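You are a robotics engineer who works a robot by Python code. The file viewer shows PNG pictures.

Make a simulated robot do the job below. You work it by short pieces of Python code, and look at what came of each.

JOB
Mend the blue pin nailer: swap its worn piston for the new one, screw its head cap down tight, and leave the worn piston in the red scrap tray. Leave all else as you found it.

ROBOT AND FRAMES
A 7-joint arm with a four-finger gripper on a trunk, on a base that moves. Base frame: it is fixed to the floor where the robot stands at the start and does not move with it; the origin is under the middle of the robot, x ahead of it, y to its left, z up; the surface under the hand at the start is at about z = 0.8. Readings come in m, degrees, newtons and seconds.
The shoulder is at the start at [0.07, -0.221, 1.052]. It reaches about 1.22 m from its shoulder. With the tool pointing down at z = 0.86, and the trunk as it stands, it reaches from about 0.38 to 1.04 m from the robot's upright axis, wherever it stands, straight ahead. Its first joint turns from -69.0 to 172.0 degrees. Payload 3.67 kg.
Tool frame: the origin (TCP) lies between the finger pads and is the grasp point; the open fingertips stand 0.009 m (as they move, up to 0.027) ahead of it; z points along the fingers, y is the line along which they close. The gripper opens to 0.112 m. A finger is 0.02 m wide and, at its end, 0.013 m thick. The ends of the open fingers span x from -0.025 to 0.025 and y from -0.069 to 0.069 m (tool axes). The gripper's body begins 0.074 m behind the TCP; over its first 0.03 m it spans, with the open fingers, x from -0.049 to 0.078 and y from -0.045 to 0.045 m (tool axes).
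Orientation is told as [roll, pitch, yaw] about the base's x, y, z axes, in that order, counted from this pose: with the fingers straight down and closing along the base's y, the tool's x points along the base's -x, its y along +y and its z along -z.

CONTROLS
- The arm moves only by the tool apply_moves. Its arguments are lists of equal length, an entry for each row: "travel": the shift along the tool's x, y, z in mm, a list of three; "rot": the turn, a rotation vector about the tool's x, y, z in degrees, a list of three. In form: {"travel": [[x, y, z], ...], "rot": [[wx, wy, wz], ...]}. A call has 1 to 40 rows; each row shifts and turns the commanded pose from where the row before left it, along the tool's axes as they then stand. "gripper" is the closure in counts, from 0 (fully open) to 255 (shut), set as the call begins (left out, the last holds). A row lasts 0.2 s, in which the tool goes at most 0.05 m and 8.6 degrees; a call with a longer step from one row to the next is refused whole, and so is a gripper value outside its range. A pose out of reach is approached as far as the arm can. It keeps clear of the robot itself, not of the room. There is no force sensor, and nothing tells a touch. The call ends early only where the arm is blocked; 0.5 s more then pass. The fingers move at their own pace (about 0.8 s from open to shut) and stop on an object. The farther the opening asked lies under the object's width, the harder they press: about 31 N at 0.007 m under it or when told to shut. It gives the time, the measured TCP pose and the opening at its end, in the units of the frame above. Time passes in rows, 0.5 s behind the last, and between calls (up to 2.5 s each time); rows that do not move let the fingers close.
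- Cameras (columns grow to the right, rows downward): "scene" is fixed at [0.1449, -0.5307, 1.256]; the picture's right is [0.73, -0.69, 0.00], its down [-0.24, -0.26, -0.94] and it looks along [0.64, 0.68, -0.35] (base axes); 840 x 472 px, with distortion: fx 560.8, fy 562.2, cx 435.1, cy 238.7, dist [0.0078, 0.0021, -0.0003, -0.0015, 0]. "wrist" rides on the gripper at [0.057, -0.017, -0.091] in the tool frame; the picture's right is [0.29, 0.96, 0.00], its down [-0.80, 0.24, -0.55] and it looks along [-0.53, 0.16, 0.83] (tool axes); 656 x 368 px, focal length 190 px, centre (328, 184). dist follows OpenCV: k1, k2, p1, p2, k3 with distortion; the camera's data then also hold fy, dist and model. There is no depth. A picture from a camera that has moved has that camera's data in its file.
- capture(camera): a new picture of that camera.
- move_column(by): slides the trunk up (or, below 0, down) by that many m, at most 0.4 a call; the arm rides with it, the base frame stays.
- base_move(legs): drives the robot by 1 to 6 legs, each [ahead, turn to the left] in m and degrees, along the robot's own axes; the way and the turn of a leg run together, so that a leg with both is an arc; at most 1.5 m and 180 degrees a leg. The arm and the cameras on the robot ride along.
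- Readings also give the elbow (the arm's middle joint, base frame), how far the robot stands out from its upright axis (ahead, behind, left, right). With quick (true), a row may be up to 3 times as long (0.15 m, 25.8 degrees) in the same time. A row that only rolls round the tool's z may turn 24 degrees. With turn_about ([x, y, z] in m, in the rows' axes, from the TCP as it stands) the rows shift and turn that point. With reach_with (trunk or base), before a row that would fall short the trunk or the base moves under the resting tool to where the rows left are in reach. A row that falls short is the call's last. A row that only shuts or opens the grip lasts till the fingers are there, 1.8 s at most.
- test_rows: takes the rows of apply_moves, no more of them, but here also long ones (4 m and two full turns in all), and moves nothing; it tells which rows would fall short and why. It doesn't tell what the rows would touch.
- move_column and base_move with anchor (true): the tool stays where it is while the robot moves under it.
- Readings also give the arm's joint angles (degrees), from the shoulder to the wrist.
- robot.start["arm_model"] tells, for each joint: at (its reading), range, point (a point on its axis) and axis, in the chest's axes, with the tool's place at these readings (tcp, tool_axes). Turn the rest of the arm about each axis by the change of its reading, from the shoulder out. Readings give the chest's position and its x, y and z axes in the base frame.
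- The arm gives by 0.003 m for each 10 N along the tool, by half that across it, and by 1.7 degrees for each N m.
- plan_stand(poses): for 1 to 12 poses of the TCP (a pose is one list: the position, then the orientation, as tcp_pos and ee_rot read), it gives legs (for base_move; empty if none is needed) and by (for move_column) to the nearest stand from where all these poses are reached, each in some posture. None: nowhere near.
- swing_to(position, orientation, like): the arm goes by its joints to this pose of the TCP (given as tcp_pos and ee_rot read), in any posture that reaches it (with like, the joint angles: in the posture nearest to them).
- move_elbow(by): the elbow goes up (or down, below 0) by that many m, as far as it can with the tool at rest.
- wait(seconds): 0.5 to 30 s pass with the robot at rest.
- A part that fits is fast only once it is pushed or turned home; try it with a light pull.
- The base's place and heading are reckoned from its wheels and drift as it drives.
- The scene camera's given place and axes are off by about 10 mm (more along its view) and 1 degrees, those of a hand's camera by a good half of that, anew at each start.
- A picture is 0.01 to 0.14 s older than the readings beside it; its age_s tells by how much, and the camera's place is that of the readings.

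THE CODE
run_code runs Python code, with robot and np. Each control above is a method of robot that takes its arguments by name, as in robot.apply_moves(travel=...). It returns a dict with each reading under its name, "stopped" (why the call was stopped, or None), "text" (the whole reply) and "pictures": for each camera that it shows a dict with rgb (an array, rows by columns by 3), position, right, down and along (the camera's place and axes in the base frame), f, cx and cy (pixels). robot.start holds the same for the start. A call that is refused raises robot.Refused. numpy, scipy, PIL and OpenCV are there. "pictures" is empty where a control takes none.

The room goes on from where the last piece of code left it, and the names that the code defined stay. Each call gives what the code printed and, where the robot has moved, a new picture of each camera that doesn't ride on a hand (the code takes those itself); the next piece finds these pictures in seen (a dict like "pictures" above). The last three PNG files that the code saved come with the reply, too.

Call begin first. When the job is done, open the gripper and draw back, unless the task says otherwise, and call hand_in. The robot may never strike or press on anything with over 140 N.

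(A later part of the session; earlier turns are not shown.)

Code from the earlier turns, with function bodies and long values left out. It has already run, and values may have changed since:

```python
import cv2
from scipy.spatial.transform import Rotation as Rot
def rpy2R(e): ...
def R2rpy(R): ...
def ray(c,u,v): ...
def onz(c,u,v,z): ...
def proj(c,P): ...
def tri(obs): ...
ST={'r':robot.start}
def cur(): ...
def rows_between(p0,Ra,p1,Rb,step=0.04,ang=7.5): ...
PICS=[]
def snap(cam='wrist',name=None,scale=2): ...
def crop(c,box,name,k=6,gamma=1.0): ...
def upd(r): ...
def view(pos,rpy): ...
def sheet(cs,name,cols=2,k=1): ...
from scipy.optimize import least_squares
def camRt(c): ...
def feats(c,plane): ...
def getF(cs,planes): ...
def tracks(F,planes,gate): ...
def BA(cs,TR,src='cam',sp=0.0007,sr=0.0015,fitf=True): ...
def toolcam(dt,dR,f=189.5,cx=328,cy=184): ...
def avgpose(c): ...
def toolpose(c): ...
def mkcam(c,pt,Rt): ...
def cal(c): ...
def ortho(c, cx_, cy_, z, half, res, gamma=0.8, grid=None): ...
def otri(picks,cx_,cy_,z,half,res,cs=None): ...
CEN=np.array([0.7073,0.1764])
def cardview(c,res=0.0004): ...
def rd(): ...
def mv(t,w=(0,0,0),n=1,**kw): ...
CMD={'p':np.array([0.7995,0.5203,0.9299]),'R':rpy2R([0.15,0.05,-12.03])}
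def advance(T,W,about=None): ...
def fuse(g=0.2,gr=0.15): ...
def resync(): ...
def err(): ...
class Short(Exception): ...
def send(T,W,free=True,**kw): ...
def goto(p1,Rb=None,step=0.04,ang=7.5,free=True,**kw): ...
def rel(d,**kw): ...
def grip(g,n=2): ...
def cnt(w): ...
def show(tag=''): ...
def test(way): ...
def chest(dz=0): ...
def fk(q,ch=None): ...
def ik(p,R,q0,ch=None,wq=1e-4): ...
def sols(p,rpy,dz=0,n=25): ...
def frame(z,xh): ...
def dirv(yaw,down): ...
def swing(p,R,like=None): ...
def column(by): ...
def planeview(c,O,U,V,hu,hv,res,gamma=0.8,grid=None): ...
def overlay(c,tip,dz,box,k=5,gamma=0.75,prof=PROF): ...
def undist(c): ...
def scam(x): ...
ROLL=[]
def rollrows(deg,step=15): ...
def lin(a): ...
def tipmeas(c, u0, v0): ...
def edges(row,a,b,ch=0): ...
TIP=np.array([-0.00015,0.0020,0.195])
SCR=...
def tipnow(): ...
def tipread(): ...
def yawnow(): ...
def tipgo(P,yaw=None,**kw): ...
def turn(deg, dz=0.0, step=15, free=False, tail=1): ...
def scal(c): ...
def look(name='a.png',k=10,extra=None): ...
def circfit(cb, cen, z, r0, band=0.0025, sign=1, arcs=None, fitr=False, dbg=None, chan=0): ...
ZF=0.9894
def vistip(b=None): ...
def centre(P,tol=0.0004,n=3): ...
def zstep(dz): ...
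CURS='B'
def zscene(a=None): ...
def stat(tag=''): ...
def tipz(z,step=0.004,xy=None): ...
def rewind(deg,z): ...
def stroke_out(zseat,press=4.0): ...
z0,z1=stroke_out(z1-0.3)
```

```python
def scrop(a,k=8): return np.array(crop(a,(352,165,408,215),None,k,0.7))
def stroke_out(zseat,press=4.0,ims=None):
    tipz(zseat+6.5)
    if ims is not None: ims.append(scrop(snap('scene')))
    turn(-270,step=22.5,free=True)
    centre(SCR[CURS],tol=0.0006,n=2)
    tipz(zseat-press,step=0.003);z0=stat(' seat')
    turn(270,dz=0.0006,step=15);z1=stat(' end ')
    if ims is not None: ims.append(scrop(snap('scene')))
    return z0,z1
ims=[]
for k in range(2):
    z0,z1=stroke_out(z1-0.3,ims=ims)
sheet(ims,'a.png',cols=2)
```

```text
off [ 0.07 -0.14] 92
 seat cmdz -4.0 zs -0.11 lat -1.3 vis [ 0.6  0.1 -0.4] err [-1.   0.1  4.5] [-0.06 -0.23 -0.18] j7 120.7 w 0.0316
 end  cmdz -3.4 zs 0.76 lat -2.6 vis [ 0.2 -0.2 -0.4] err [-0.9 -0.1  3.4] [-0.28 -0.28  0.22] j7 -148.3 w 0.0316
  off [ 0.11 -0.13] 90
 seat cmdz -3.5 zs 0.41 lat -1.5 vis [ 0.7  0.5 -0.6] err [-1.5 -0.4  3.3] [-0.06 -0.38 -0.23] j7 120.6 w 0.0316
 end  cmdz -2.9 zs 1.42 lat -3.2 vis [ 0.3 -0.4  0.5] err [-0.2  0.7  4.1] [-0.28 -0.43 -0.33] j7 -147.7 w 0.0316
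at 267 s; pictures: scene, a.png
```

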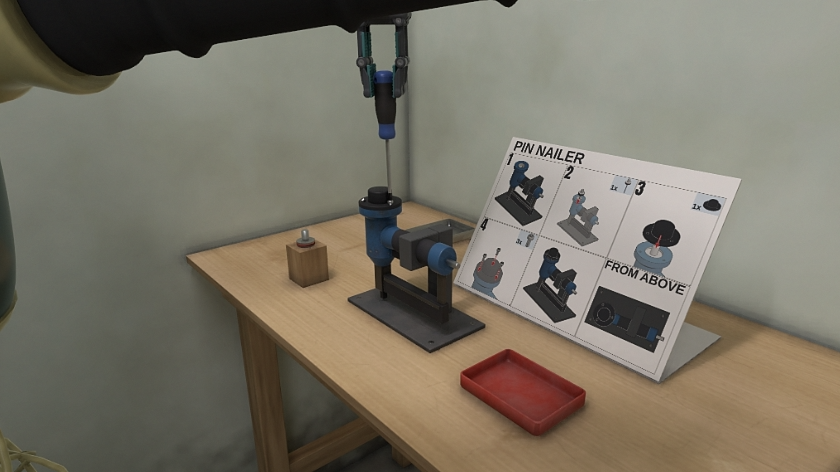

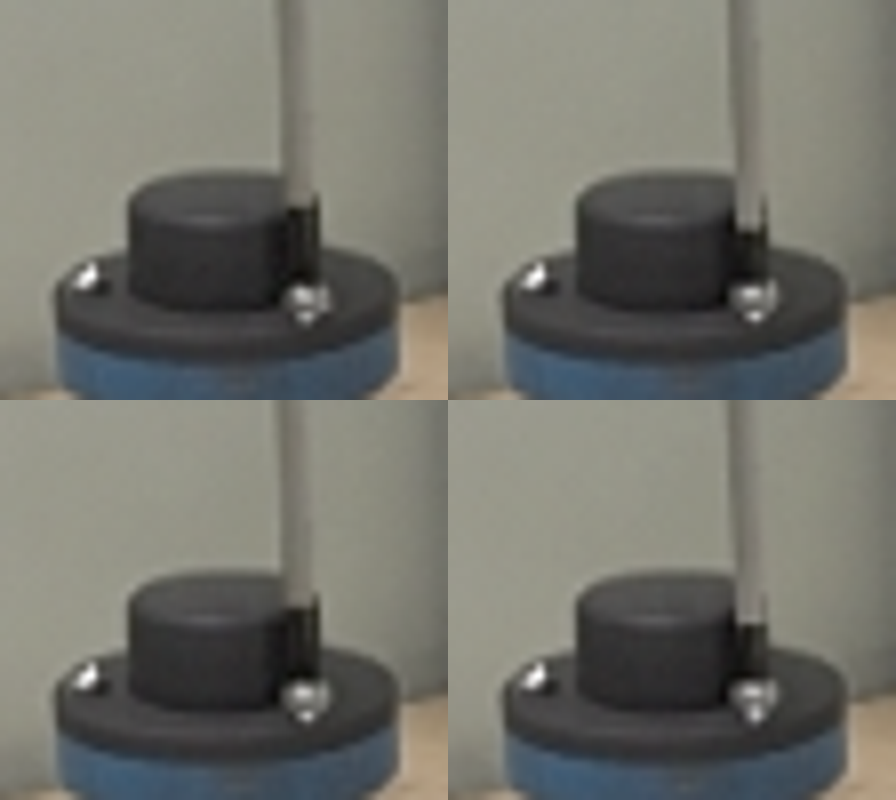

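```python
ims=[]
for k in range(2):
    zp=z1
    z0,z1=stroke_out(z1-0.3,ims=ims,press=3.5)
    if z1-zp<0.3: break
sheet(ims,'a.png',cols=2)
```

```text
off [0.14 0.35] 89
 seat cmdz -2.4 zs 0.98 lat -1.6 vis [0.8 0.  0.6] err [-1.7  1.   3. ] [-0.   -0.45 -0.25] j7 120.5 w 0.0316
 end  cmdz -1.8 zs 1.99 lat -3.5 vis [-0.1 -0.5  0.9] err [-2.   1.5  2.4] [-0.35 -0.35 -0.26] j7 -147.9 w 0.0316
  off [0.19 0.29] 87
 seat cmdz -1.8 zs 1.57 lat -1.4 vis [0.6 0.1 1.8] err [-1.4  0.5  2.6] [ 0.   -0.57  0.21] j7 120.1 w 0.0316
 end  cmdz -1.2 zs 2.48 lat -3.1 vis [0.1 0.  1.4] err [-3.   1.2  2.4] [-0.28 -0.42 -0.09] j7 -148.1 w 0.0316
at 286 s; pictures: scene, a.png
```

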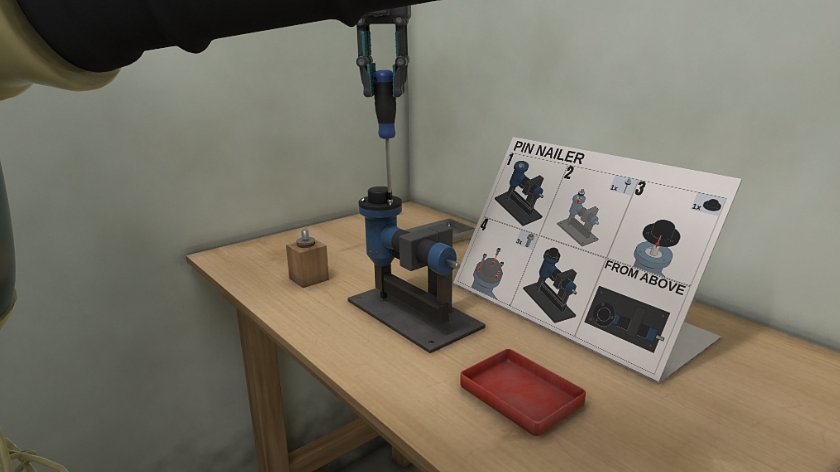

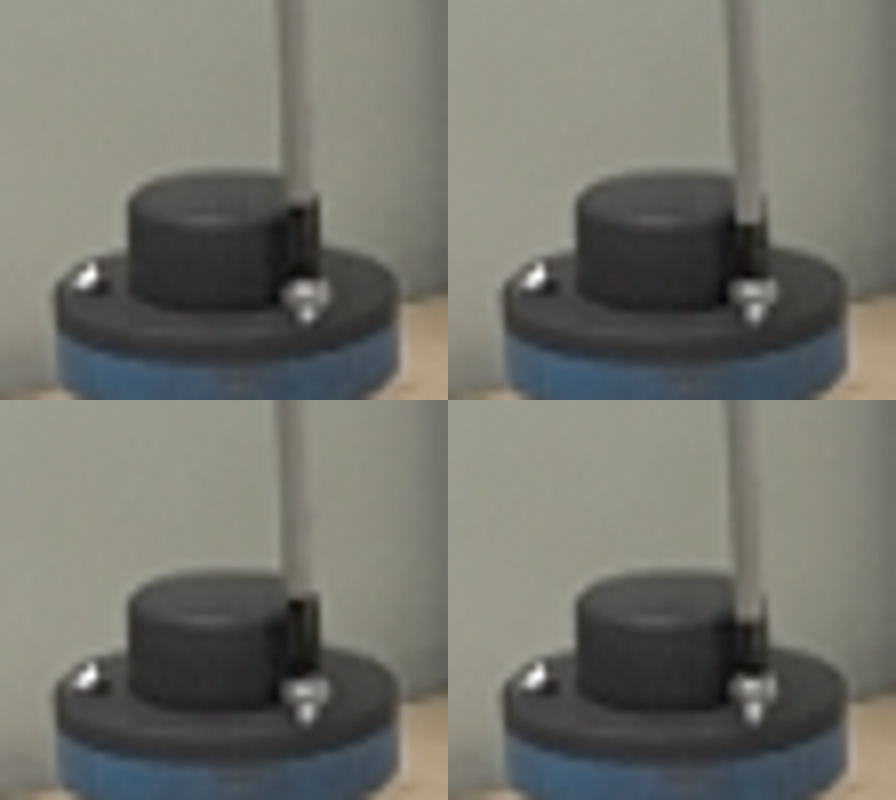

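```python
ims=[]
zp=z1
z0,z1=stroke_out(z1-0.3,ims=ims,press=3.5)
sheet(ims,'a.png',cols=2)
```

```text
off [0.03 0.34] 87
 seat cmdz -1.3 zs 2.07 lat -1.1 vis [0.1 0.1 1.7] err [-1.3 -0.5  3.1] [ 0.29 -0.17  0.09] j7 119.8 w 0.0316
 end  cmdz -0.7 zs 2.52 lat -3.1 vis [0.1 0.  1.4] err [-0.2 -0.6  1.5] [-0.07 -0.23 -0.01] j7 -148.5 w 0.0316
at 295 s; pictures: scene, a.png
```

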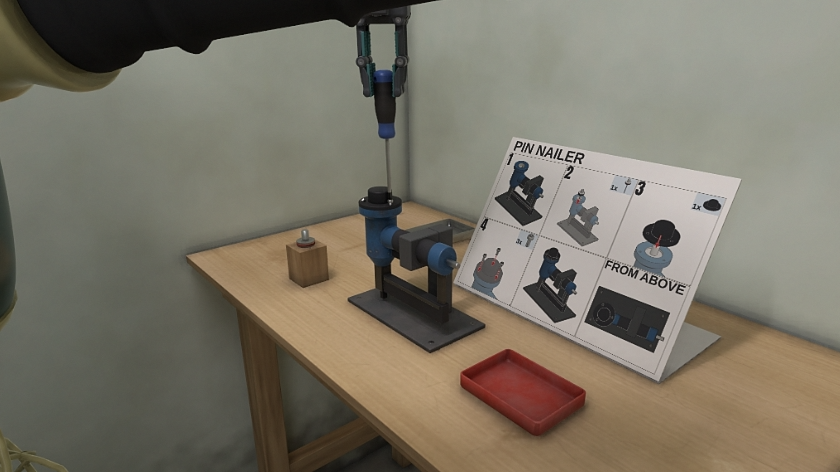

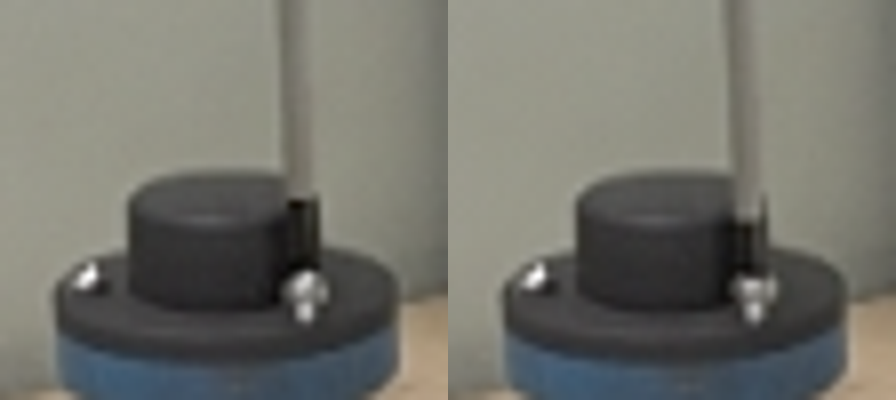

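```python
ims=[]
for z in(3.5,6,9,14):
    tipz(z,step=0.002);ims.append(scrop(snap('scene')));stat()
sheet(ims,'a.png',cols=2)
look('b.png');
```

```text
cmdz 3.5 zs 2.40 lat -2.1 vis [-0.1  0.1  2.2] err [-0.6 -0.2 -1.2] [ 0.08 -0.09  0.09] j7 -148.6 w 0.0316
 cmdz 6.0 zs 4.45 lat -2.4 vis [-0.5  0.1  4.2] err [ 0.  -0.  -1.7] [ 0.02 -0.02  0.09] j7 -148.6 w 0.0316
 cmdz 9.0 zs 8.04 lat -2.1 vis [-0.1  0.   6.9] err [ 0.1  0.1 -1.7] [ 0.02 -0.02  0.09] j7 -148.6 w 0.0316
 cmdz 14.0 zs 12.78 lat -2.0 vis [-0.1 -0.3 12.1] err [-0.9 -0.3 -1.9] [ 0.02 -0.02  0.09] j7 -148.7 w 0.0316
at 299 s; pictures: scene, a.png, b.png
```

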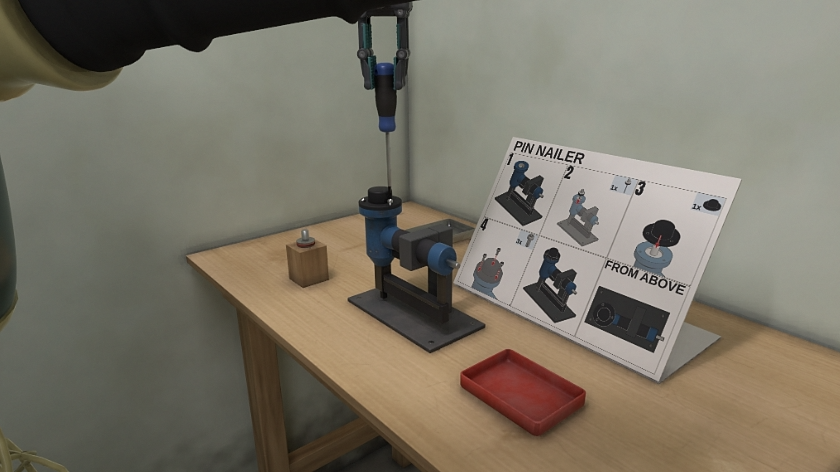

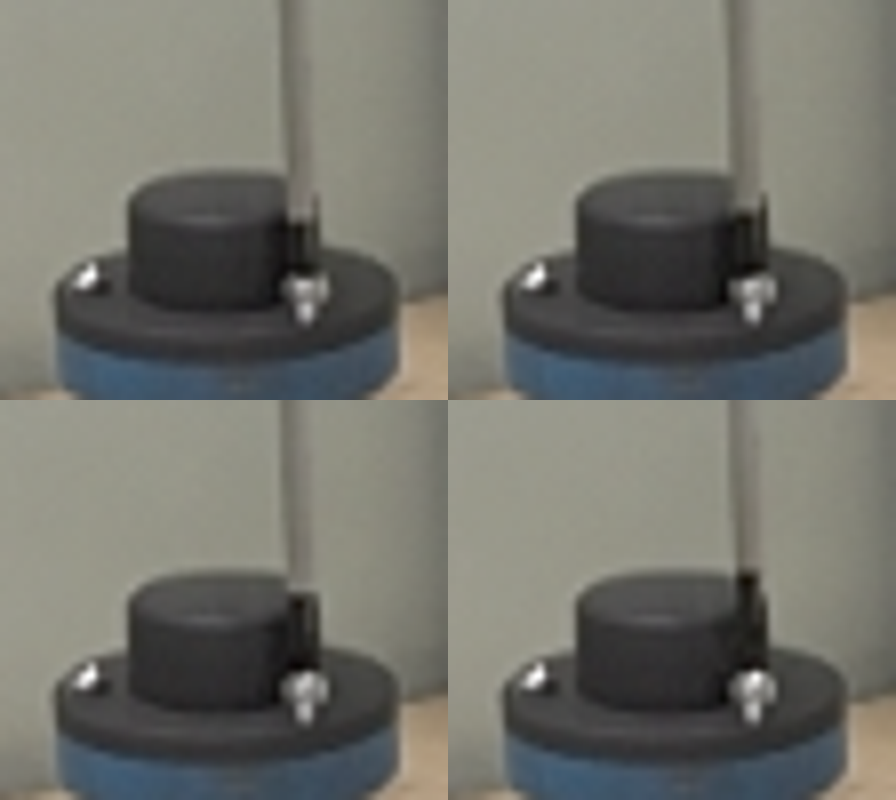

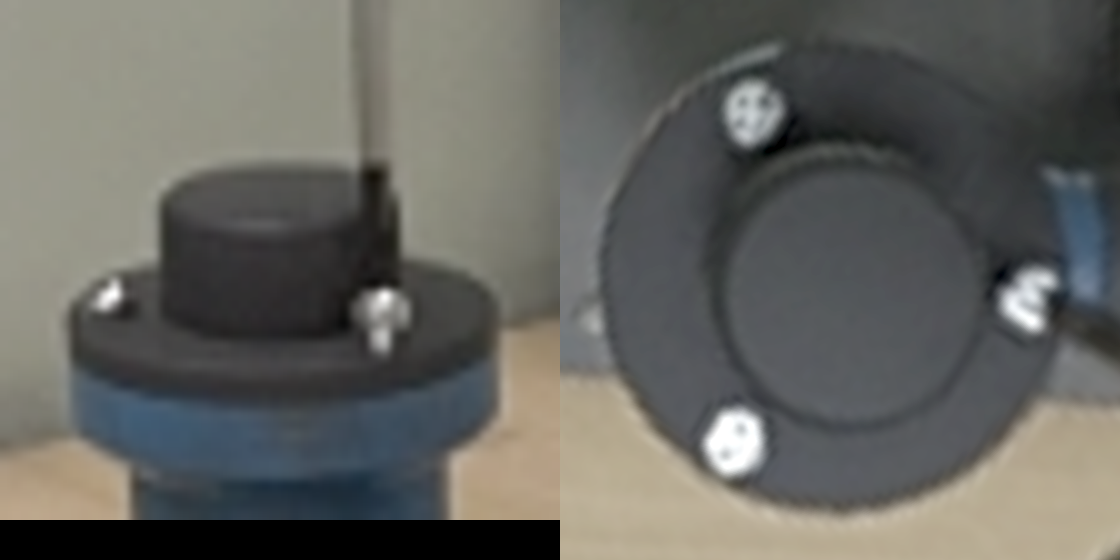

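```python
def goscrew(name,ztop,yaw_turn):
    global CURS
    tipz(30,step=0.01);CURS=name
    if yaw_turn: turn(yaw_turn,step=22.5,free=True)
    tipgo(SCR[name]+[0,0,0.030],-48.5,step=0.015)
    for i in range(3): send([[0,0,0]],[[0,0,0]])
    tipgo(SCR[name]+[0,0,0.012],-48.5,step=0.008);centre(SCR[name],n=2)
    tipz(ztop+3.5);centre(SCR[name])
def unscrew(name):
    goscrew(name,0,-270)
    tipz(-6.5,step=0.002);z0=stat(' seat')
    if z0>-1.1: print('not seated');return
    turn(20,step=5);turn(250,dz=0.0006);z1=stat(' end ')
    for k in range(8):
        zp=z1;zs_=z0
        z0,z1=stroke_out(z1-0.3,press=4.0)
        if z1-zp<0.25 or z0-zs_>1.2: break
    print('strokes',k+2,'final',z1)
    tipz(14,step=0.003)
unscrew('C')
look('a.png');
```

```text
off [ 0.57 -0.27] 51
  off [ 0.4  -0.18] 47
  off [-0.09  0.4 ] 50
  off [-0.02  0.48] 52
  off [-0.34 -0.89] 49
 seat cmdz -6.5 zs -1.08 lat -1.2 vis [ 1.   0.3 -1.1] err [-0.1  0.7  5.3] [ 0.04 -0.48 -0.08] j7 126.0 w 0.0316
not seated
at 311 s; pictures: scene, a.png
```

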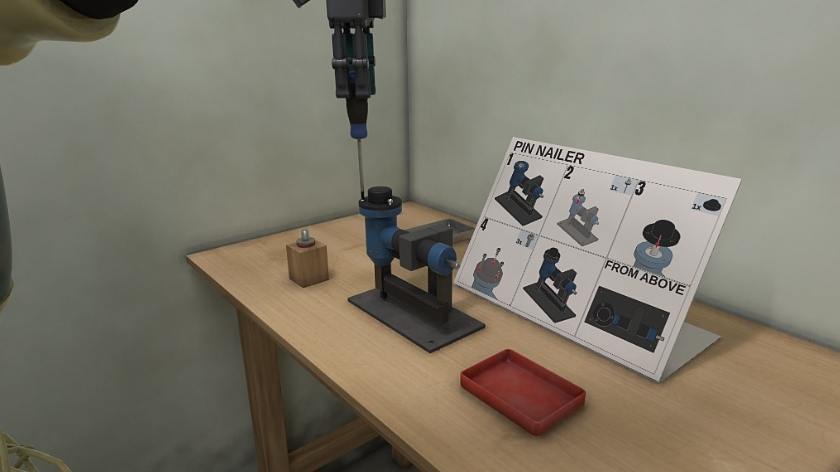

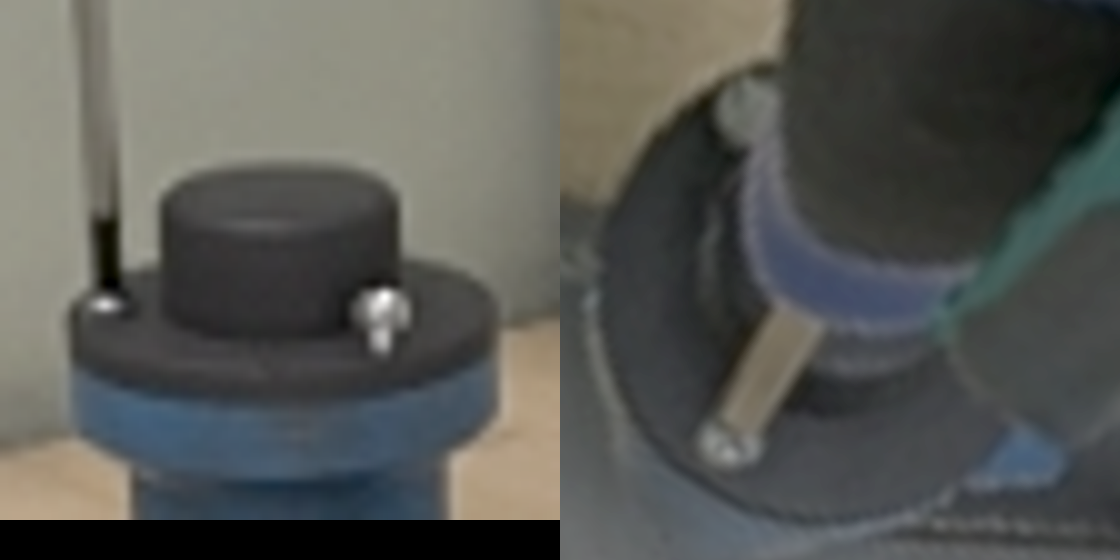

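```python
rel([-0.0006,0,0],free=False);stat()
for d in(5,5,10,10,15):
    turn(d,step=5);stat('turn %d'%d)
look('a.png');
```

```text
cmdz -6.5 zs -2.03 lat -0.8 vis [ 1.1  0.9 -2.6] err [-0.3  1.2  3.2] [-0.03 -0.54 -0.18] j7 126.1 w 0.0316
turn 5 cmdz -6.5 zs -1.89 lat -0.5 vis [ 0.6  0.8 -2.3] err [0.2 1.3 5.1] [ 0.08 -0.19  0.12] j7 120.8 w 0.0316
turn 5 cmdz -6.5 zs -1.92 lat -0.2 vis [ 0.7  1.2 -2.5] err [0.6 1.3 3.8] [-0.16  0.15 -0.09] j7 115.8 w 0.0316
turn 10 cmdz -6.5 zs -2.02 lat -0.6 vis [ 0.4  1.2 -2.7] err [-0.4 -0.7  4.4] [ 0.39 -0.3   0.22] j7 105.5 w 0.0316
turn 10 cmdz -6.5 zs -1.83 lat -1.4 vis [-0.1  1.3 -2.7] err [-1.5  0.9  4. ] [-0.06 -0.17 -0.19] j7 96.3 w 0.0316
turn 15 cmdz -6.5 zs -2.12 lat -1.6 vis [-0.3  1.3 -2.9] err [-1.3  0.6  3.4] [-0.02 -0.38  0.01] j7 81.4 w 0.0316
at 316 s; pictures: scene, a.png
```

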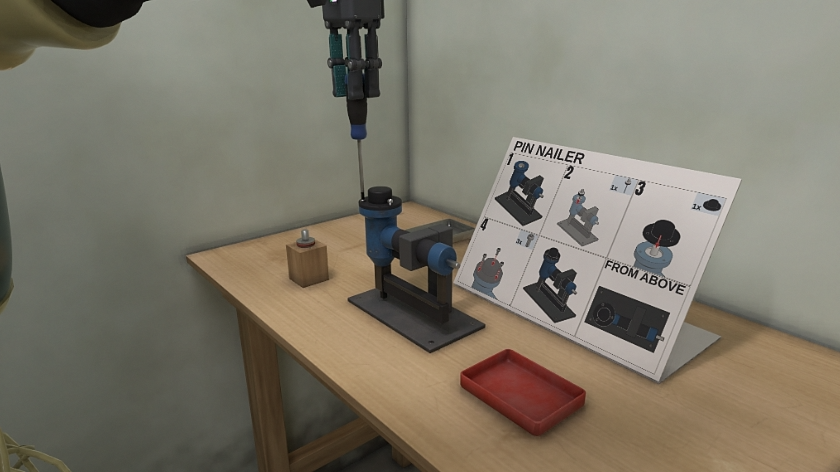

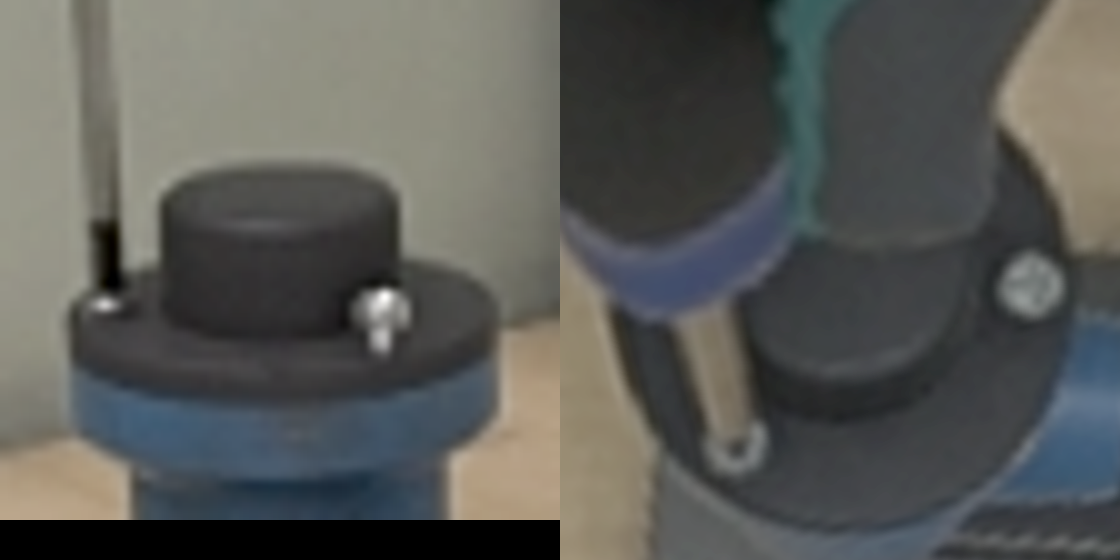

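```python
HM=np.ones((368,656),bool)
_m=np.zeros((368,656),np.uint8)
cv2.fillPoly(_m,[np.array([(325,113),(336,113),(336,128),(344,132),(352,146),(380,146),(420,190),(420,368),(260,368),(268,152),(290,146),(298,128),(325,128)])],1);HM=_m==0
_cf=circfit
def vistip(b=None):
    b=b or snap();cb=cal(b)
    def arcs(a):
        u,v=proj(cb,np.array([CEN[0]+0.036*np.cos(np.radians(a)),CEN[1]+0.036*np.sin(np.radians(a)),ZF]))
        return 2<v<366 and HM[int(v)-1:int(v)+3,int(u)-1:int(u)+3].all()
    ce,r_,n_,E=circfit(cb,CEN,ZF,0.036,arcs=arcs)
    t=cb['pt']+cb['Rt']@TIP;t[:2]-=ce-CEN;return t,n_
for d in(45,45,45,45,45):
    turn(d,dz=0.0001);z1=stat('turn %d'%d)
def stroke_out(zseat,press=4.0,ims=None):
    tipz(zseat+7.5)
    turn(-270,step=22.5)
    t,n_=vistip();print('  off',((t-SCR[CURS])*1000).round(1),n_,'err',err()[0])
    tipz(zseat-press,step=0.003);z0=stat(' seat')
    if z0>zseat+0.5:
        for d in (4,-8,4): turn(d,step=4)
        z0=stat(' wiggle')
    turn(270,dz=0.0006,step=15);z1=stat(' end ')
    return z0,z1
for k in range(2): z0,z1=stroke_out(z1-0.4)
```

```text
turn 45 cmdz -6.4 zs -1.62 lat 0.6 vis [-1.1  0.6 -2.7] err [-0.6 -0.1  4.5] [-0.36 -0.17 -0.18] j7 36.4 w 0.0316
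turn 45 cmdz -6.3 zs -1.28 lat 0.2 vis [-0.6  0.4 -1.7] err [-0.1 -0.2  4.4] [ 0.08 -0.28 -0.19] j7 -8.2 w 0.0316
turn 45 cmdz -6.2 zs -0.90 lat -0.5 vis [-0.8  0.3 -2.5] err [-1.6  0.6  4. ] [-0.24 -0.46  0.12] j7 -52.8 w 0.0316
turn 45 cmdz -6.1 zs -0.90 lat -2.5 vis [-1.5 -0.4 -2.8] err [-0.8  0.9  4.4] [-0.42 -0.25 -0.19] j7 -97.1 w 0.0316
turn 45 cmdz -6.0 zs -0.91 lat -2.0 vis [-0.6 -1.7 -2.4] err [-1.6  0.9  3.7] [-0.74 -0.5  -0.18] j7 -141.8 w 0.0316
  off [-0.2  0.7  4.6] 43 err [ 0.5  0.3 -2. ]
 seat cmdz -5.3 zs 1.32 lat -2.3 vis [-0.8 -0.1  1. ] err [-0.5 -0.4  5.8] [-0.15 -0.11 -0.29] j7 126.0 w 0.0316
 wiggle cmdz -5.3 zs 1.45 lat -2.5 vis [-1.1  0.3  1. ] err [-0.3  0.4  5.8] [-0.01 -0.12 -0.38] j7 126.0 w 0.0316
 end  cmdz -4.7 zs 2.39 lat -2.0 vis [-1.1 -0.7  1.4] err [-0.7 -0.7  5.7] [-0.29 -0.1  -0.28] j7 -142.1 w 0.0316
  off [-0.4 -0.5  7.6] 36 err [-0.1 -0.2 -2.1]
 seat cmdz -2.0 zs -3.14 lat -3.4 vis [-2.1  0.7 -2.6] err [ 0.6  1.1 -0.7] [0.1  0.51 0.22] j7 125.1 w 0.0316
 end  cmdz -1.4 zs -2.68 lat 1.5 vis [ 0.9 -4.9 -3.3] err [ 0.7  0.2 -2.5] [-1.52 -0.53  0.52] j7 -142.2 w 0.0316
at 343 s; pictures: scene
```

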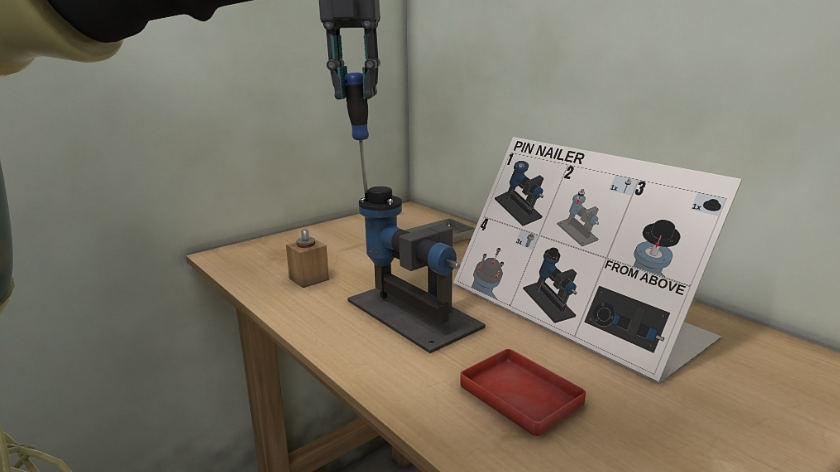

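```python
a,b=look('a.png')
tipz(32,step=0.004);show()
a2=snap('scene');b2=snap()
prev=[c for c in PICS if c['cam']=='wrist']
sheet([crop(c,(300,100,370,215),None,6,0.7) for c in(ROLL[0][1],prev[-12],prev[-8],b2)],'b.png',cols=4)
```

```text
t 345.6 pos [0.6792 0.194  1.2173] [0.2, 0.1, -138.6] w 0.0316 q [113.0, 61.0, 83.1, 122.1, -73.8, -95.5, -142.4] err [-1.6 -0.1 -3.9] [-0.08 -0.19 -0.09]
at 346 s; pictures: scene, a.png, b.png
```

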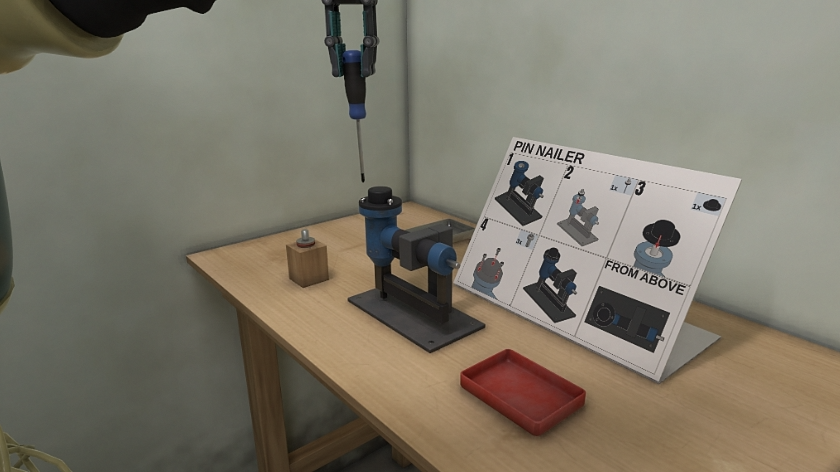

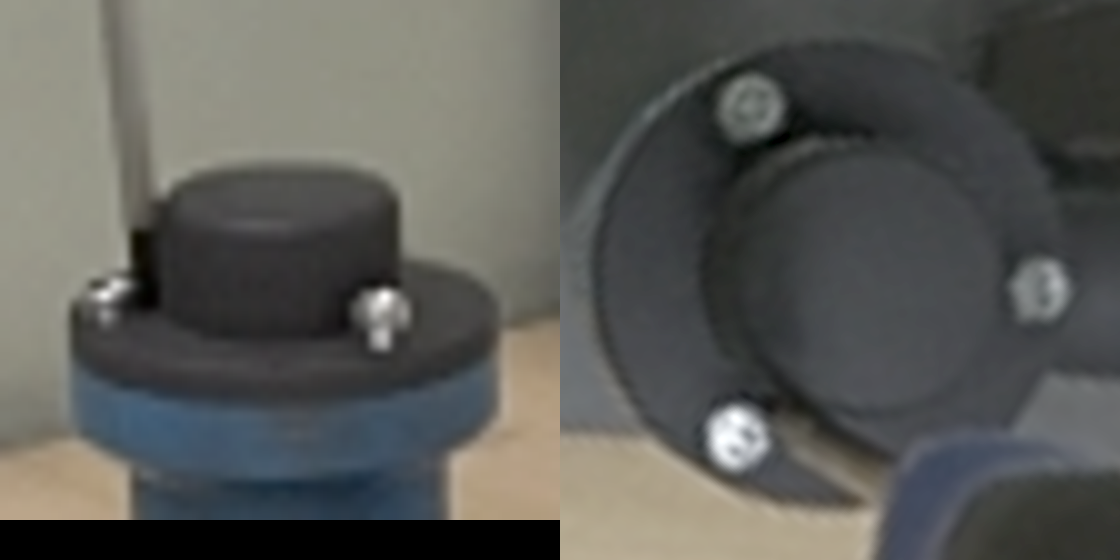

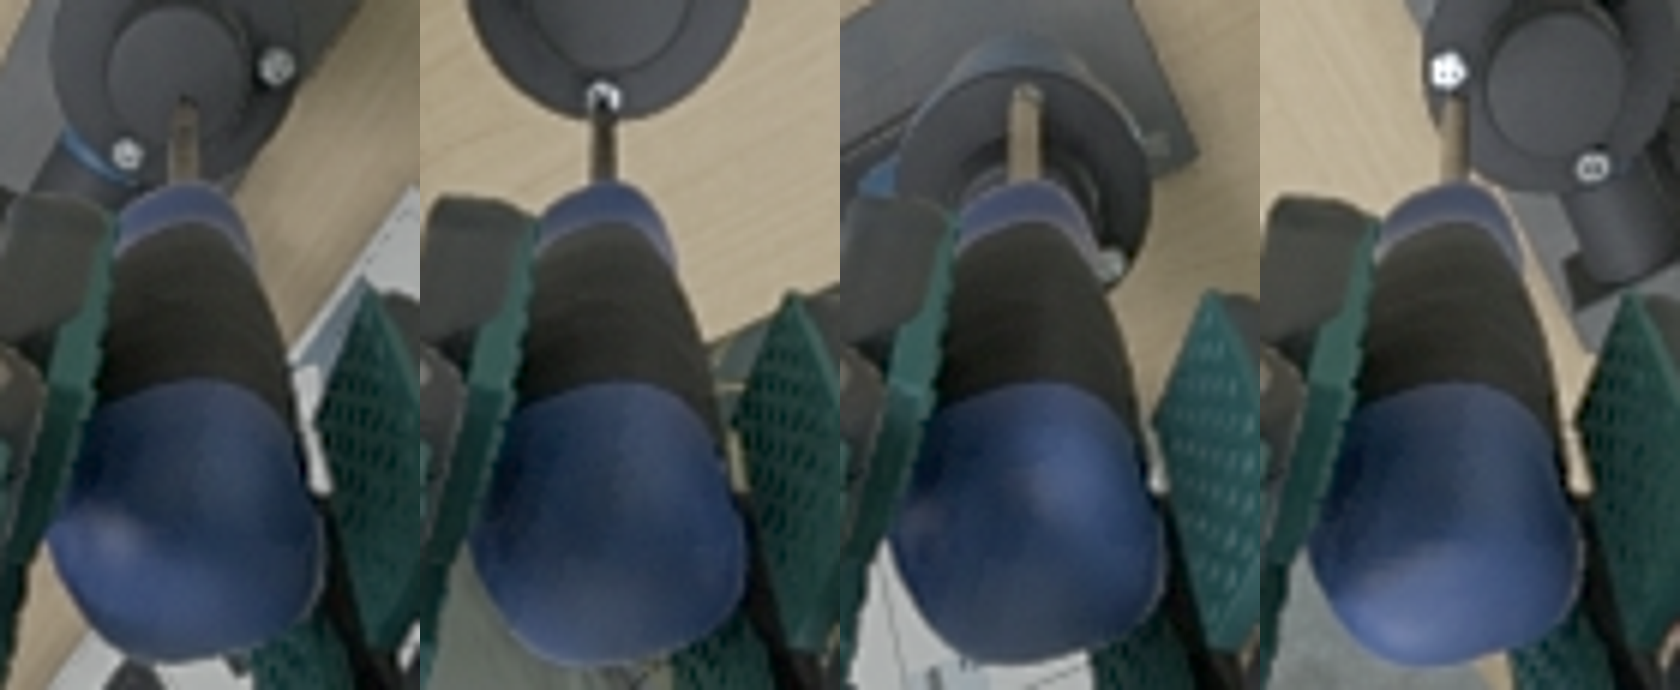

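```python
for i in range(3):
    upd(robot.wait(seconds=1.0));show();print(ST['r']['chest position'],ST['r']['trunk travel left (down, up)'])
def tipscene(a,P_):
    u,v=proj(scal(a),P_);g=lin(a['rgb']).mean(2);u0=int(round(u));v0=int(round(v))
    W=g[v0-15:v0+5,u0-7:u0+8];bg=np.percentile(W,80,axis=1)[:,None]
    d=np.clip(1-W/bg,0,1);mn=d.max(1);d[d<0.10]=0
    blk=np.where(mn>0.7)[0]
    if len(blk)<5: return None
    top=blk[0];rows=np.arange(top+1,top+6)
    uc=(d[rows]@np.arange(15)).sum()/d[rows].sum()+u0-7
    m=mn[top-3:top+2];lo,hi=mn[top-4:top-2].mean(),mn[top+1:top+4].mean()
    vt=v0-15+top+1.5-np.clip((m-lo)/(hi-lo),0,1).sum()
    return uc,vt
for a_,b_,p_,R_ in ROLL:
    P_=np.array([0.707,0.176,1.2253])+R_@np.array([-0.00015,0.002,0.195]);print(np.round(tipscene(a_,P_),2),proj(scal(a_),P_+[0,0,0.0095]).round(2),proj(scal(a_),P_+[0,0,0.0145]).round(2))
```

```text
 t 346.6 pos [0.6793 0.1942 1.2171] [0.2, 0.1, -138.6] w 0.0316 q [113.0, 61.0, 83.1, 122.1, -73.8, -95.5, -142.4] err [-1.5  0.1 -4.1] [-0.08 -0.19 -0.09]
[0.0356, 0.2577, 1.2774] [-0.726, 0.114]
 t 347.6 pos [0.6793 0.1941 1.2171] [0.2, 0.1, -138.6] w 0.0316 q [113.0, 61.0, 83.1, 122.1, -73.8, -95.5, -142.4] err [-1.5 -0.  -4.1] [-0.08 -0.19 -0.09]
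[0.0356, 0.2577, 1.2774] [-0.726, 0.114]
 t 348.6 pos [0.6793 0.1941 1.2171] [0.2, 0.1, -138.6] w 0.0316 q [113.0, 61.0, 83.1, 122.1, -73.8, -95.5, -142.4] err [-1.5 -0.  -4.1] [-0.08 -0.19 -0.09]
[0.0356, 0.2577, 1.2774] [-0.726, 0.114]
[379.24 167.84] [379.52 170.46] [379.42 167.44]
[378.85 167.63] [378.72 170.37] [378.62 167.36]
[377.52 167.86] [377.74 170.47] [377.64 167.45]
[377.15 168.04] [377.37 170.67] [377.27 167.65]
[378.02 168.1 ] [377.8  170.89] [377.7  167.87]
[378.4  168.07] [378.65 170.96] [378.55 167.94]
[379.37 168.33] [379.44 170.88] [379.35 167.86]
[379.63 168.31] [379.75 170.69] [379.65 167.67]
at 349 s; pictures: scene
```

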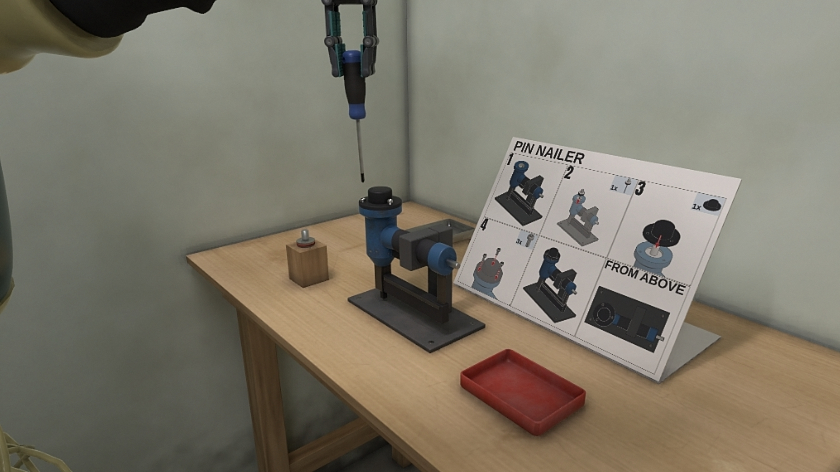

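```python
resync();rel([0,0,0.004],free=False)
def zz():
    a=snap('scene');m_=tipscene(a,tipnow());p_=proj(scal(a),tipnow()+[0,0,0.0139]);return np.round([(m_[0]-p_[0])*1.62,(m_[1]-p_[1])*-1.66],2)
print(zz(),err()[0])
send([[0,0,-0.04]]*40,[[0,0,0]]*40,free=False);print('tiny up',zz(),err()[0])
send([[0,0,-0.04]]*40,[[0,0,0]]*40,free=False);print('tiny up',zz(),err()[0])
send([[0,0,0.14]]*20,[[0,0,0]]*20,free=False);print('0.14 down',zz(),err()[0])
for k in range(2):
    turn(-270,dz=0.0006);print(zz(),err()[0])
    turn(270,dz=0.0006);print(zz(),err()[0])
```

```text
[2.98 1.27] [-1.5 -0.6 -0.1]
tiny up [3.31 0.39] [-0.2  0.5  0.1]
tiny up [ 3.32 -1.28] [-0.2  0.5 -1.5]
0.14 down [ 3.25 -0.15] [ 0.4  1.5 -1.1]
[-0.98 -0.84] [ 3.3  0.8 -0.7]
[ 3.24 -2.18] [ 2.1  0.7 -2.1]
[-1.12 -2.8 ] [ 1.5  0.8 -3.5]
[ 3.37 -2.14] [ 0.1 -0.5 -3.6]
at 386 s; pictures: scene
```

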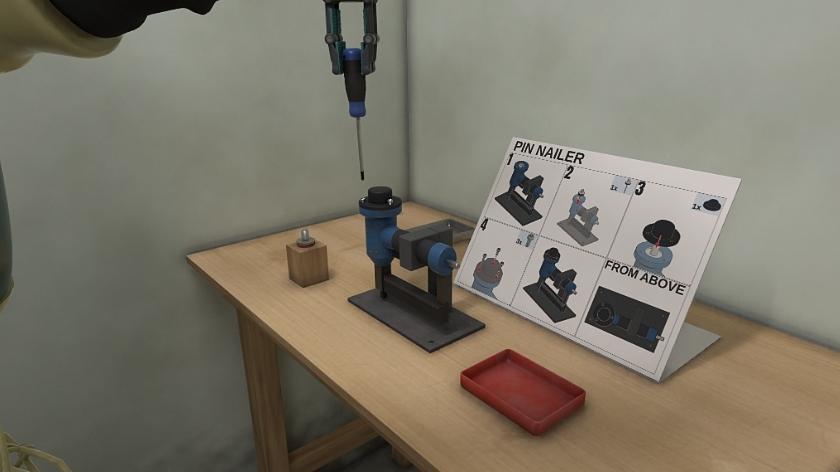

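```python
def follow(poses,free=False,tail=1,**kw):
    p,R=CMD['p'].copy(),CMD['R'].copy();T=[];W=[]
    for p1,R1 in poses:
        t=np.round(R.T@(p1-p)*1000,1);w=np.round(np.degrees(Rot.from_matrix(R.T@R1).as_rotvec()),1)
        T.append(t);W.append(w);p=p+R@t/1000;R=R@Rot.from_rotvec(np.radians(w)).as_matrix()
    return send(T+[[0,0,0]]*tail,W+[[0,0,0]]*tail,free,**kw)
def goto(p1,Rb=None,step=0.04,ang=7.5,free=True,**kw):
    p0,Ra=CMD['p'].copy(),CMD['R'].copy();p1=np.array(p1,float)
    Rb=Ra if Rb is None else np.array(Rb,float)
    if Rb.shape==(3,): Rb=rpy2R(Rb)
    rv=Rot.from_matrix(Ra.T@Rb).as_rotvec()
    n=max(1,int(np.ceil(max(np.linalg.norm(p1-p0)/step,np.degrees(np.linalg.norm(rv))/ang)-1e-9)))
    return follow([(p0+(p1-p0)*i/n,Ra@Rot.from_rotvec(rv*i/n).as_matrix()) for i in range(1,n+1)],free,**kw)
def turn(deg,dz=0.0,step=8.2,free=False,tail=1):
    step=min(step,8.2);n=max(1,int(np.ceil(abs(deg)/step)));t0=tipnow();R_=CMD['R'].copy();ps=[]
    for i in range(1,n+1):
        R=Rot.from_rotvec([0,0,np.radians(deg*i/n)]).as_matrix()@R_;ps.append((t0+[0,0,dz*i/n]-R@TIP,R))
    return follow(ps,free,tail)
def tipgo(P,yaw=None,free=False,**kw):
    R=CMD['R'] if yaw is None else rpy2R([0,0,yaw])
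    return goto(np.array(P)-R@TIP,R,free=free,**kw)
def survey(total,n=4):
    global TIP
    obs=[]
    for k in range(n):
        send([[0,0,0]],[[0,0,0]],free=False)
        a=snap('scene');b=snap();m_=tipscene(a,tipnow());t,n_=vistip(b);cb=cal(b)
        obs.append((CMD['p'].copy(),CMD['R'].copy(),m_,t-tipnow(),n_,scal(a),Rot.from_matrix(cb['Rt']@CMD['R'].T).as_rotvec()))
        if k<n-1: turn(total/(n-1))
    def f(x):
        r_=[];tp=np.array([x[0],x[1],TIP[2]*1000])/1000;a=x[2:5]/1000
        for p,R,m_,dv,n_,ca,_ in obs:
            if m_ is not None:
                r_.append((proj(ca,p+a+R@(tp-[0,0,0.0095]))[0]-m_[0])*1.62/0.25)
                r_.append((proj(ca,p+a+R@(tp-[0,0,0.0139]))[1]-m_[1])*1.66/0.4)
            r_+=list((dv[:2]*1000-x[2:4])/(0.35 if n_>65 else 0.6 if n_>45 else 1.5))
        return np.r_[r_,(x[:2]-TIP[:2]*1000)/3]
    s_=least_squares(f,np.r_[TIP[:2]*1000,0,0,0],loss='soft_l1',f_scale=1.5);x=s_.x
    TIP=np.array([x[0]/1000,x[1]/1000,TIP[2]]);CMD['p']=CMD['p']+x[2:5]/1000
    dr=np.mean([o[6] for o in obs],0)
    print('  survey tip',x[:2].round(2),'shift',x[2:].round(2),'rms',np.sqrt(np.mean(s_.fun**2)).round(2),[o[4] for o in obs],'drot',np.degrees(dr).round(2),'nscene',sum(o[2] is not None for o in obs))
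    t=tipnow();CMD['R']=Rot.from_rotvec(0.6*dr).as_matrix()@CMD['R'];CMD['p']=t-CMD['R']@TIP
    return obs
fuse(0.8,0.5)
tipgo(SCR['C']+[0,0,0.036],221.5,step=0.005)
o=survey(-270);tipgo(SCR['C']+[0,0,0.036],-48.5)
o=survey(270);tipgo(SCR['C']+[0,0,0.036],221.5)
o=survey(-270)
for o_ in o: print(o_[2],(o_[3]*1000).round(2),o_[4])
```

```text
survey tip [2.14 4.05] shift [ 1.36  0.6  -0.89] rms 0.53 [38, 65, 68, 43] drot [-0.12  0.06  0.28] nscene 4
  survey tip [2.18 3.97] shift [-0.25 -0.06  0.38] rms 0.23 [45, 56, 66, 51] drot [-0.    0.22 -0.1 ] nscene 4
  survey tip [2.17 3.46] shift [ 0.15  0.03 -0.1 ] rms 0.44 [53, 66, 53, 46] drot [-0.05  0.04  0.08] nscene 4
(np.float64(360.88035302807884), np.float64(168.70476296292574)) [-0.39  0.06  0.19] 53
(np.float64(361.10649602404885), np.float64(168.7374293209164)) [ 0.33  0.07 -1.  ] 66
(np.float64(361.3184771867275), np.float64(168.4996740510553)) [ 0.29  0.04 -0.53] 53
(np.float64(360.7764573362367), np.float64(169.01275051334304)) [ 0.04 -0.19 -0.59] 46
at 416 s; pictures: scene
```

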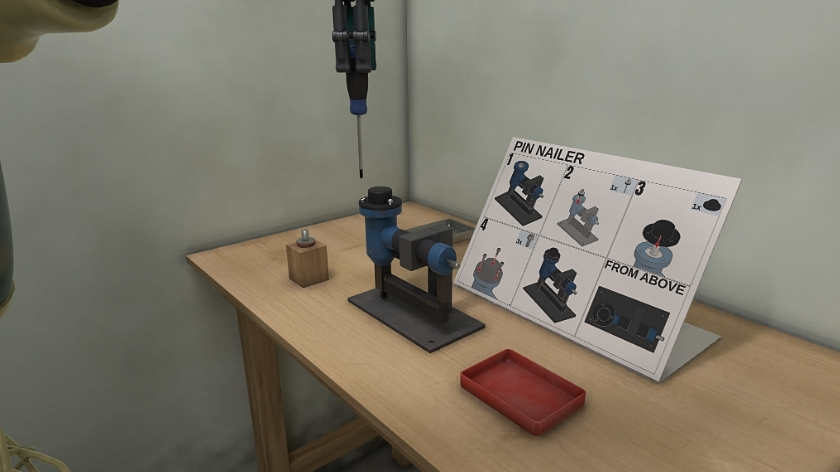

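```python
def seat(zexp,press=3.5,yaw=-48.5):
    S_=SCR[CURS]
    tipgo([S_[0],S_[1],0.9942+(zexp+6)/1000],yaw,step=0.008)
    tipgo([S_[0],S_[1],0.9942+(zexp-press)/1000],yaw,step=0.002)
    return stat(' seat')
CURS='C'
z0=seat(-1.2)
look('a.png');
```

```text
seat cmdz -4.7 zs -0.59 lat 0.0 vis [-0.1 -0.3  0.1] err [ 0.2 -1.   4.3] [-0.24 -0.1   0.15] j7 124.1 w 0.0316
at 419 s; pictures: scene, a.png
```

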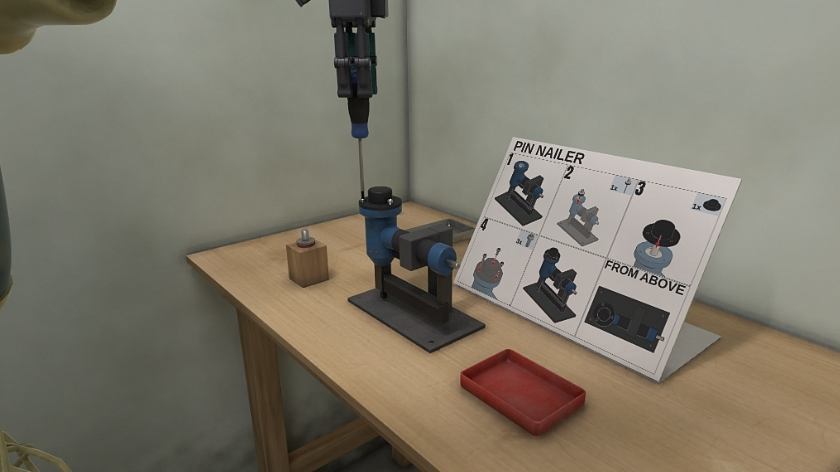

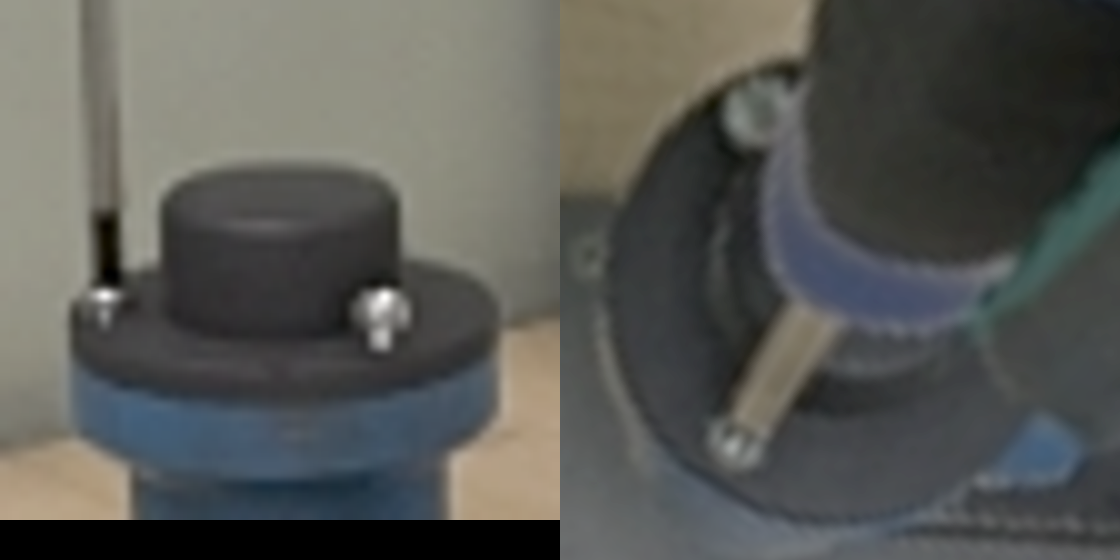

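```python
def wind_out():
    S_=SCR[CURS]
    tipz((tipnow()[2]-0.9942)*1000+10,step=0.003)
    tipgo([S_[0],S_[1],0.9942+0.036],221.5,step=0.008);survey(-270)
def run_out(z0,nmax=8):
    # starts seated at yaw -48.5
    zend=None
    for k in range(nmax):
        turn(270,dz=0.0006);z1=stat(' end ')
        wind_out()
        if zend is not None and z1-zend<0.22: print('free');return 'free'
        zend=z1
        zn=seat(z0+0.3)
        if zn-z0>1.2 or zn-z0<-0.5: print('odd seat');return 'odd'
        z0=zn
    return 'seated',z0
res_=run_out(z0,7);print(res_)
look('a.png');
```

```text
end  cmdz -4.1 zs -0.46 lat -4.5 vis [-0.3  0.1 -1.1] err [-1.5  0.3  2.8] [-0.04 -0.57 -0.45] j7 -142.0 w 0.0316
  survey tip [2.19 3.51] shift [0.15 0.09 0.07] rms 0.52 [50, 63, 55, 51] drot [ 0.12 -0.12  0.2 ] nscene 4
 seat cmdz -3.7 zs -1.08 lat -0.1 vis [ 0.5 -0.4 -0.7] err [-2.  -0.3  3.5] [-0.1  -0.36 -0.27] j7 124.1 w 0.0316
 end  cmdz -3.1 zs 0.21 lat -4.2 vis [-0.  -0.1 -0.4] err [-0.6  0.6  2.1] [-0.3  -0.13  0.03] j7 -142.8 w 0.0316
  survey tip [2.51 3.47] shift [-0.14 -0.07 -0.06] rms 0.77 [44, 68, 52, 48] drot [-0.2   0.    0.12] nscene 4
 seat cmdz -4.3 zs -0.23 lat 0.0 vis [ 0.8 -0.4 -0.9] err [-0.8  0.8  2.9] [-0.25 -0.2  -0.34] j7 123.2 w 0.0316
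 end  cmdz -3.7 zs 0.57 lat -3.5 vis [-0.5 -0.3  0.4] err [-1.7 -0.7  4.8] [-0.11 -0.31 -0.15] j7 -143.1 w 0.0316
  survey tip [3.02 3.38] shift [ 0.08 -0.17 -0.07] rms 0.44 [41, 64, 59, 51] drot [ 0.13 -0.02 -0.15] nscene 4
 seat cmdz -3.5 zs 0.09 lat 0.9 vis [0.3 0.1 0.9] err [ 0.  -0.9  4.5] [ 0.2  -0.21 -0.16] j7 121.9 w 0.0316
 end  cmdz -2.9 zs 1.07 lat -3.9 vis [-0.1  0.1  1. ] err [-2.3  0.9  4.4] [-0.36 -0.17 -0.26] j7 -143.3 w 0.0316
  survey tip [3.27 3.1 ] shift [-0.38 -0.42  0.13] rms 0.44 [46, 69, 60, 44] drot [ 0.08  0.06 -0.11] nscene 4
 seat cmdz -3.1 zs 0.66 lat 1.4 vis [ 0.2 -0.2  0.9] err [-1.4  0.1  3.8] [-0.18 -0.01 -0.19] j7 120.7 w 0.0316
 end  cmdz -2.5 zs 1.61 lat -3.9 vis [0.1 0.2 1.1] err [-0.9  1.3  3.2] [-0.34 -0.14  0.01] j7 -143.8 w 0.0316
  survey tip [3.36 3.18] shift [0.53 0.67 0.02] rms 0.44 [53, 70, 57, 48] drot [-0.07 -0.07  0.06] nscene 4
 seat cmdz -2.5 zs 0.99 lat 1.2 vis [ 0.5 -0.   1.2] err [-1.4 -0.5  4.4] [ 0.15 -0.19  0.07] j7 119.3 w 0.0316
 end  cmdz -1.9 zs 1.56 lat -3.8 vis [-0.1  0.6  1.7] err [0.7 1.  3.1] [-0.12  0.24 -0.23] j7 -144.4 w 0.0316
  survey tip [3.11 3.16] shift [-0.43 -0.38  0.06] rms 0.66 [49, 69, 57, 51] drot [0.07 0.01 0.04] nscene 4
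free
free
at 546 s; pictures: scene, a.png
```

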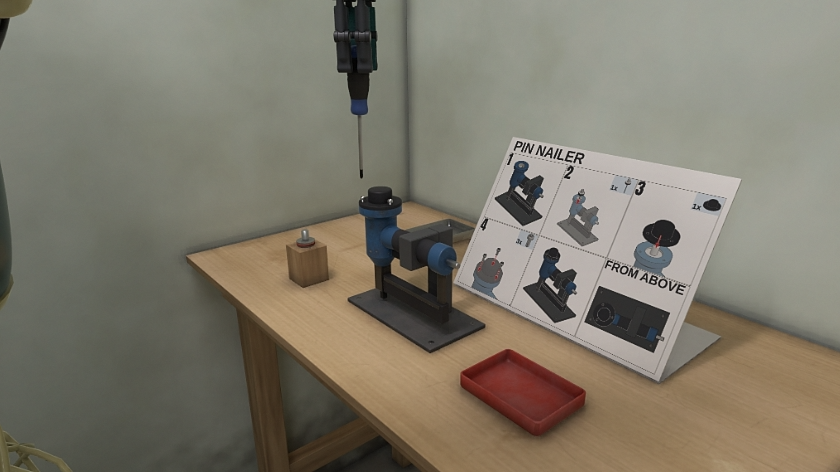

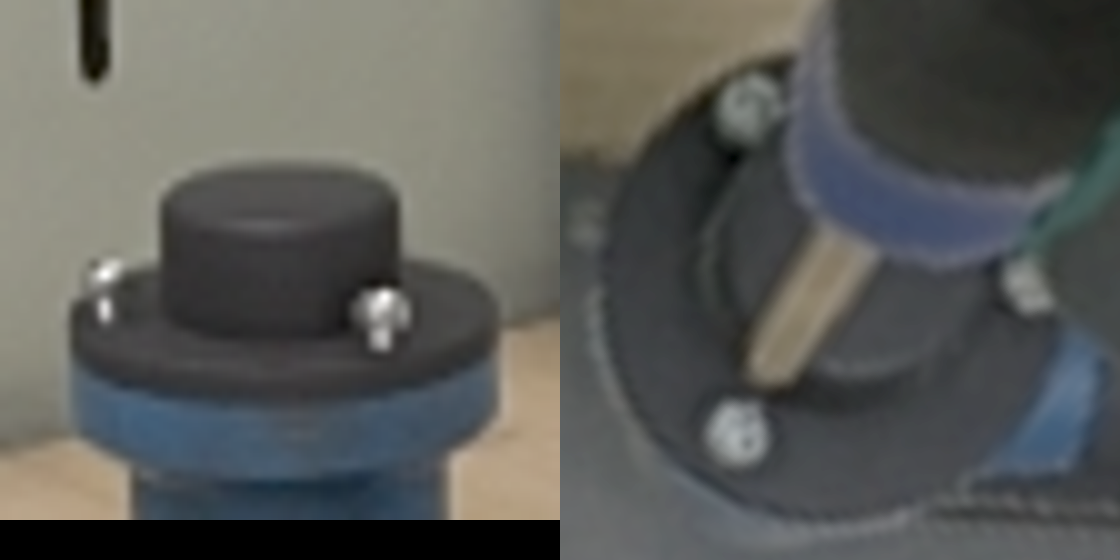

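```python
z0=seat(1.3,press=4.0)
turn(270,dz=0.0003);z1=stat(' end ')
wind_out()
z0=seat(1.3,press=3.5)
tipz(12,step=0.003)
look('a.png');
```

```text
seat cmdz -2.7 zs 1.58 lat 0.6 vis [ 0.5 -0.1  1.5] err [-0.3 -1.1  4.4] [-0.31 -0.13 -0.15] j7 117.8 w 0.0316
 end  cmdz -2.4 zs 1.56 lat -3.4 vis [0.1 0.3 1.8] err [-0.7 -0.4  4.3] [-0.11 -0.36 -0.05] j7 -144.4 w 0.0316
  survey tip [3.37 2.99] shift [ 0.09  0.12 -0.17] rms 0.5 [46, 63, 63, 46] drot [-0.    0.01 -0.08] nscene 4
 seat cmdz -2.2 zs 1.48 lat 1.2 vis [ 0.2 -0.1  0.8] err [ 0.3 -0.3  2.8] [0.06 0.06 0.09] j7 115.3 w 0.0316
at 572 s; pictures: scene, a.png
```

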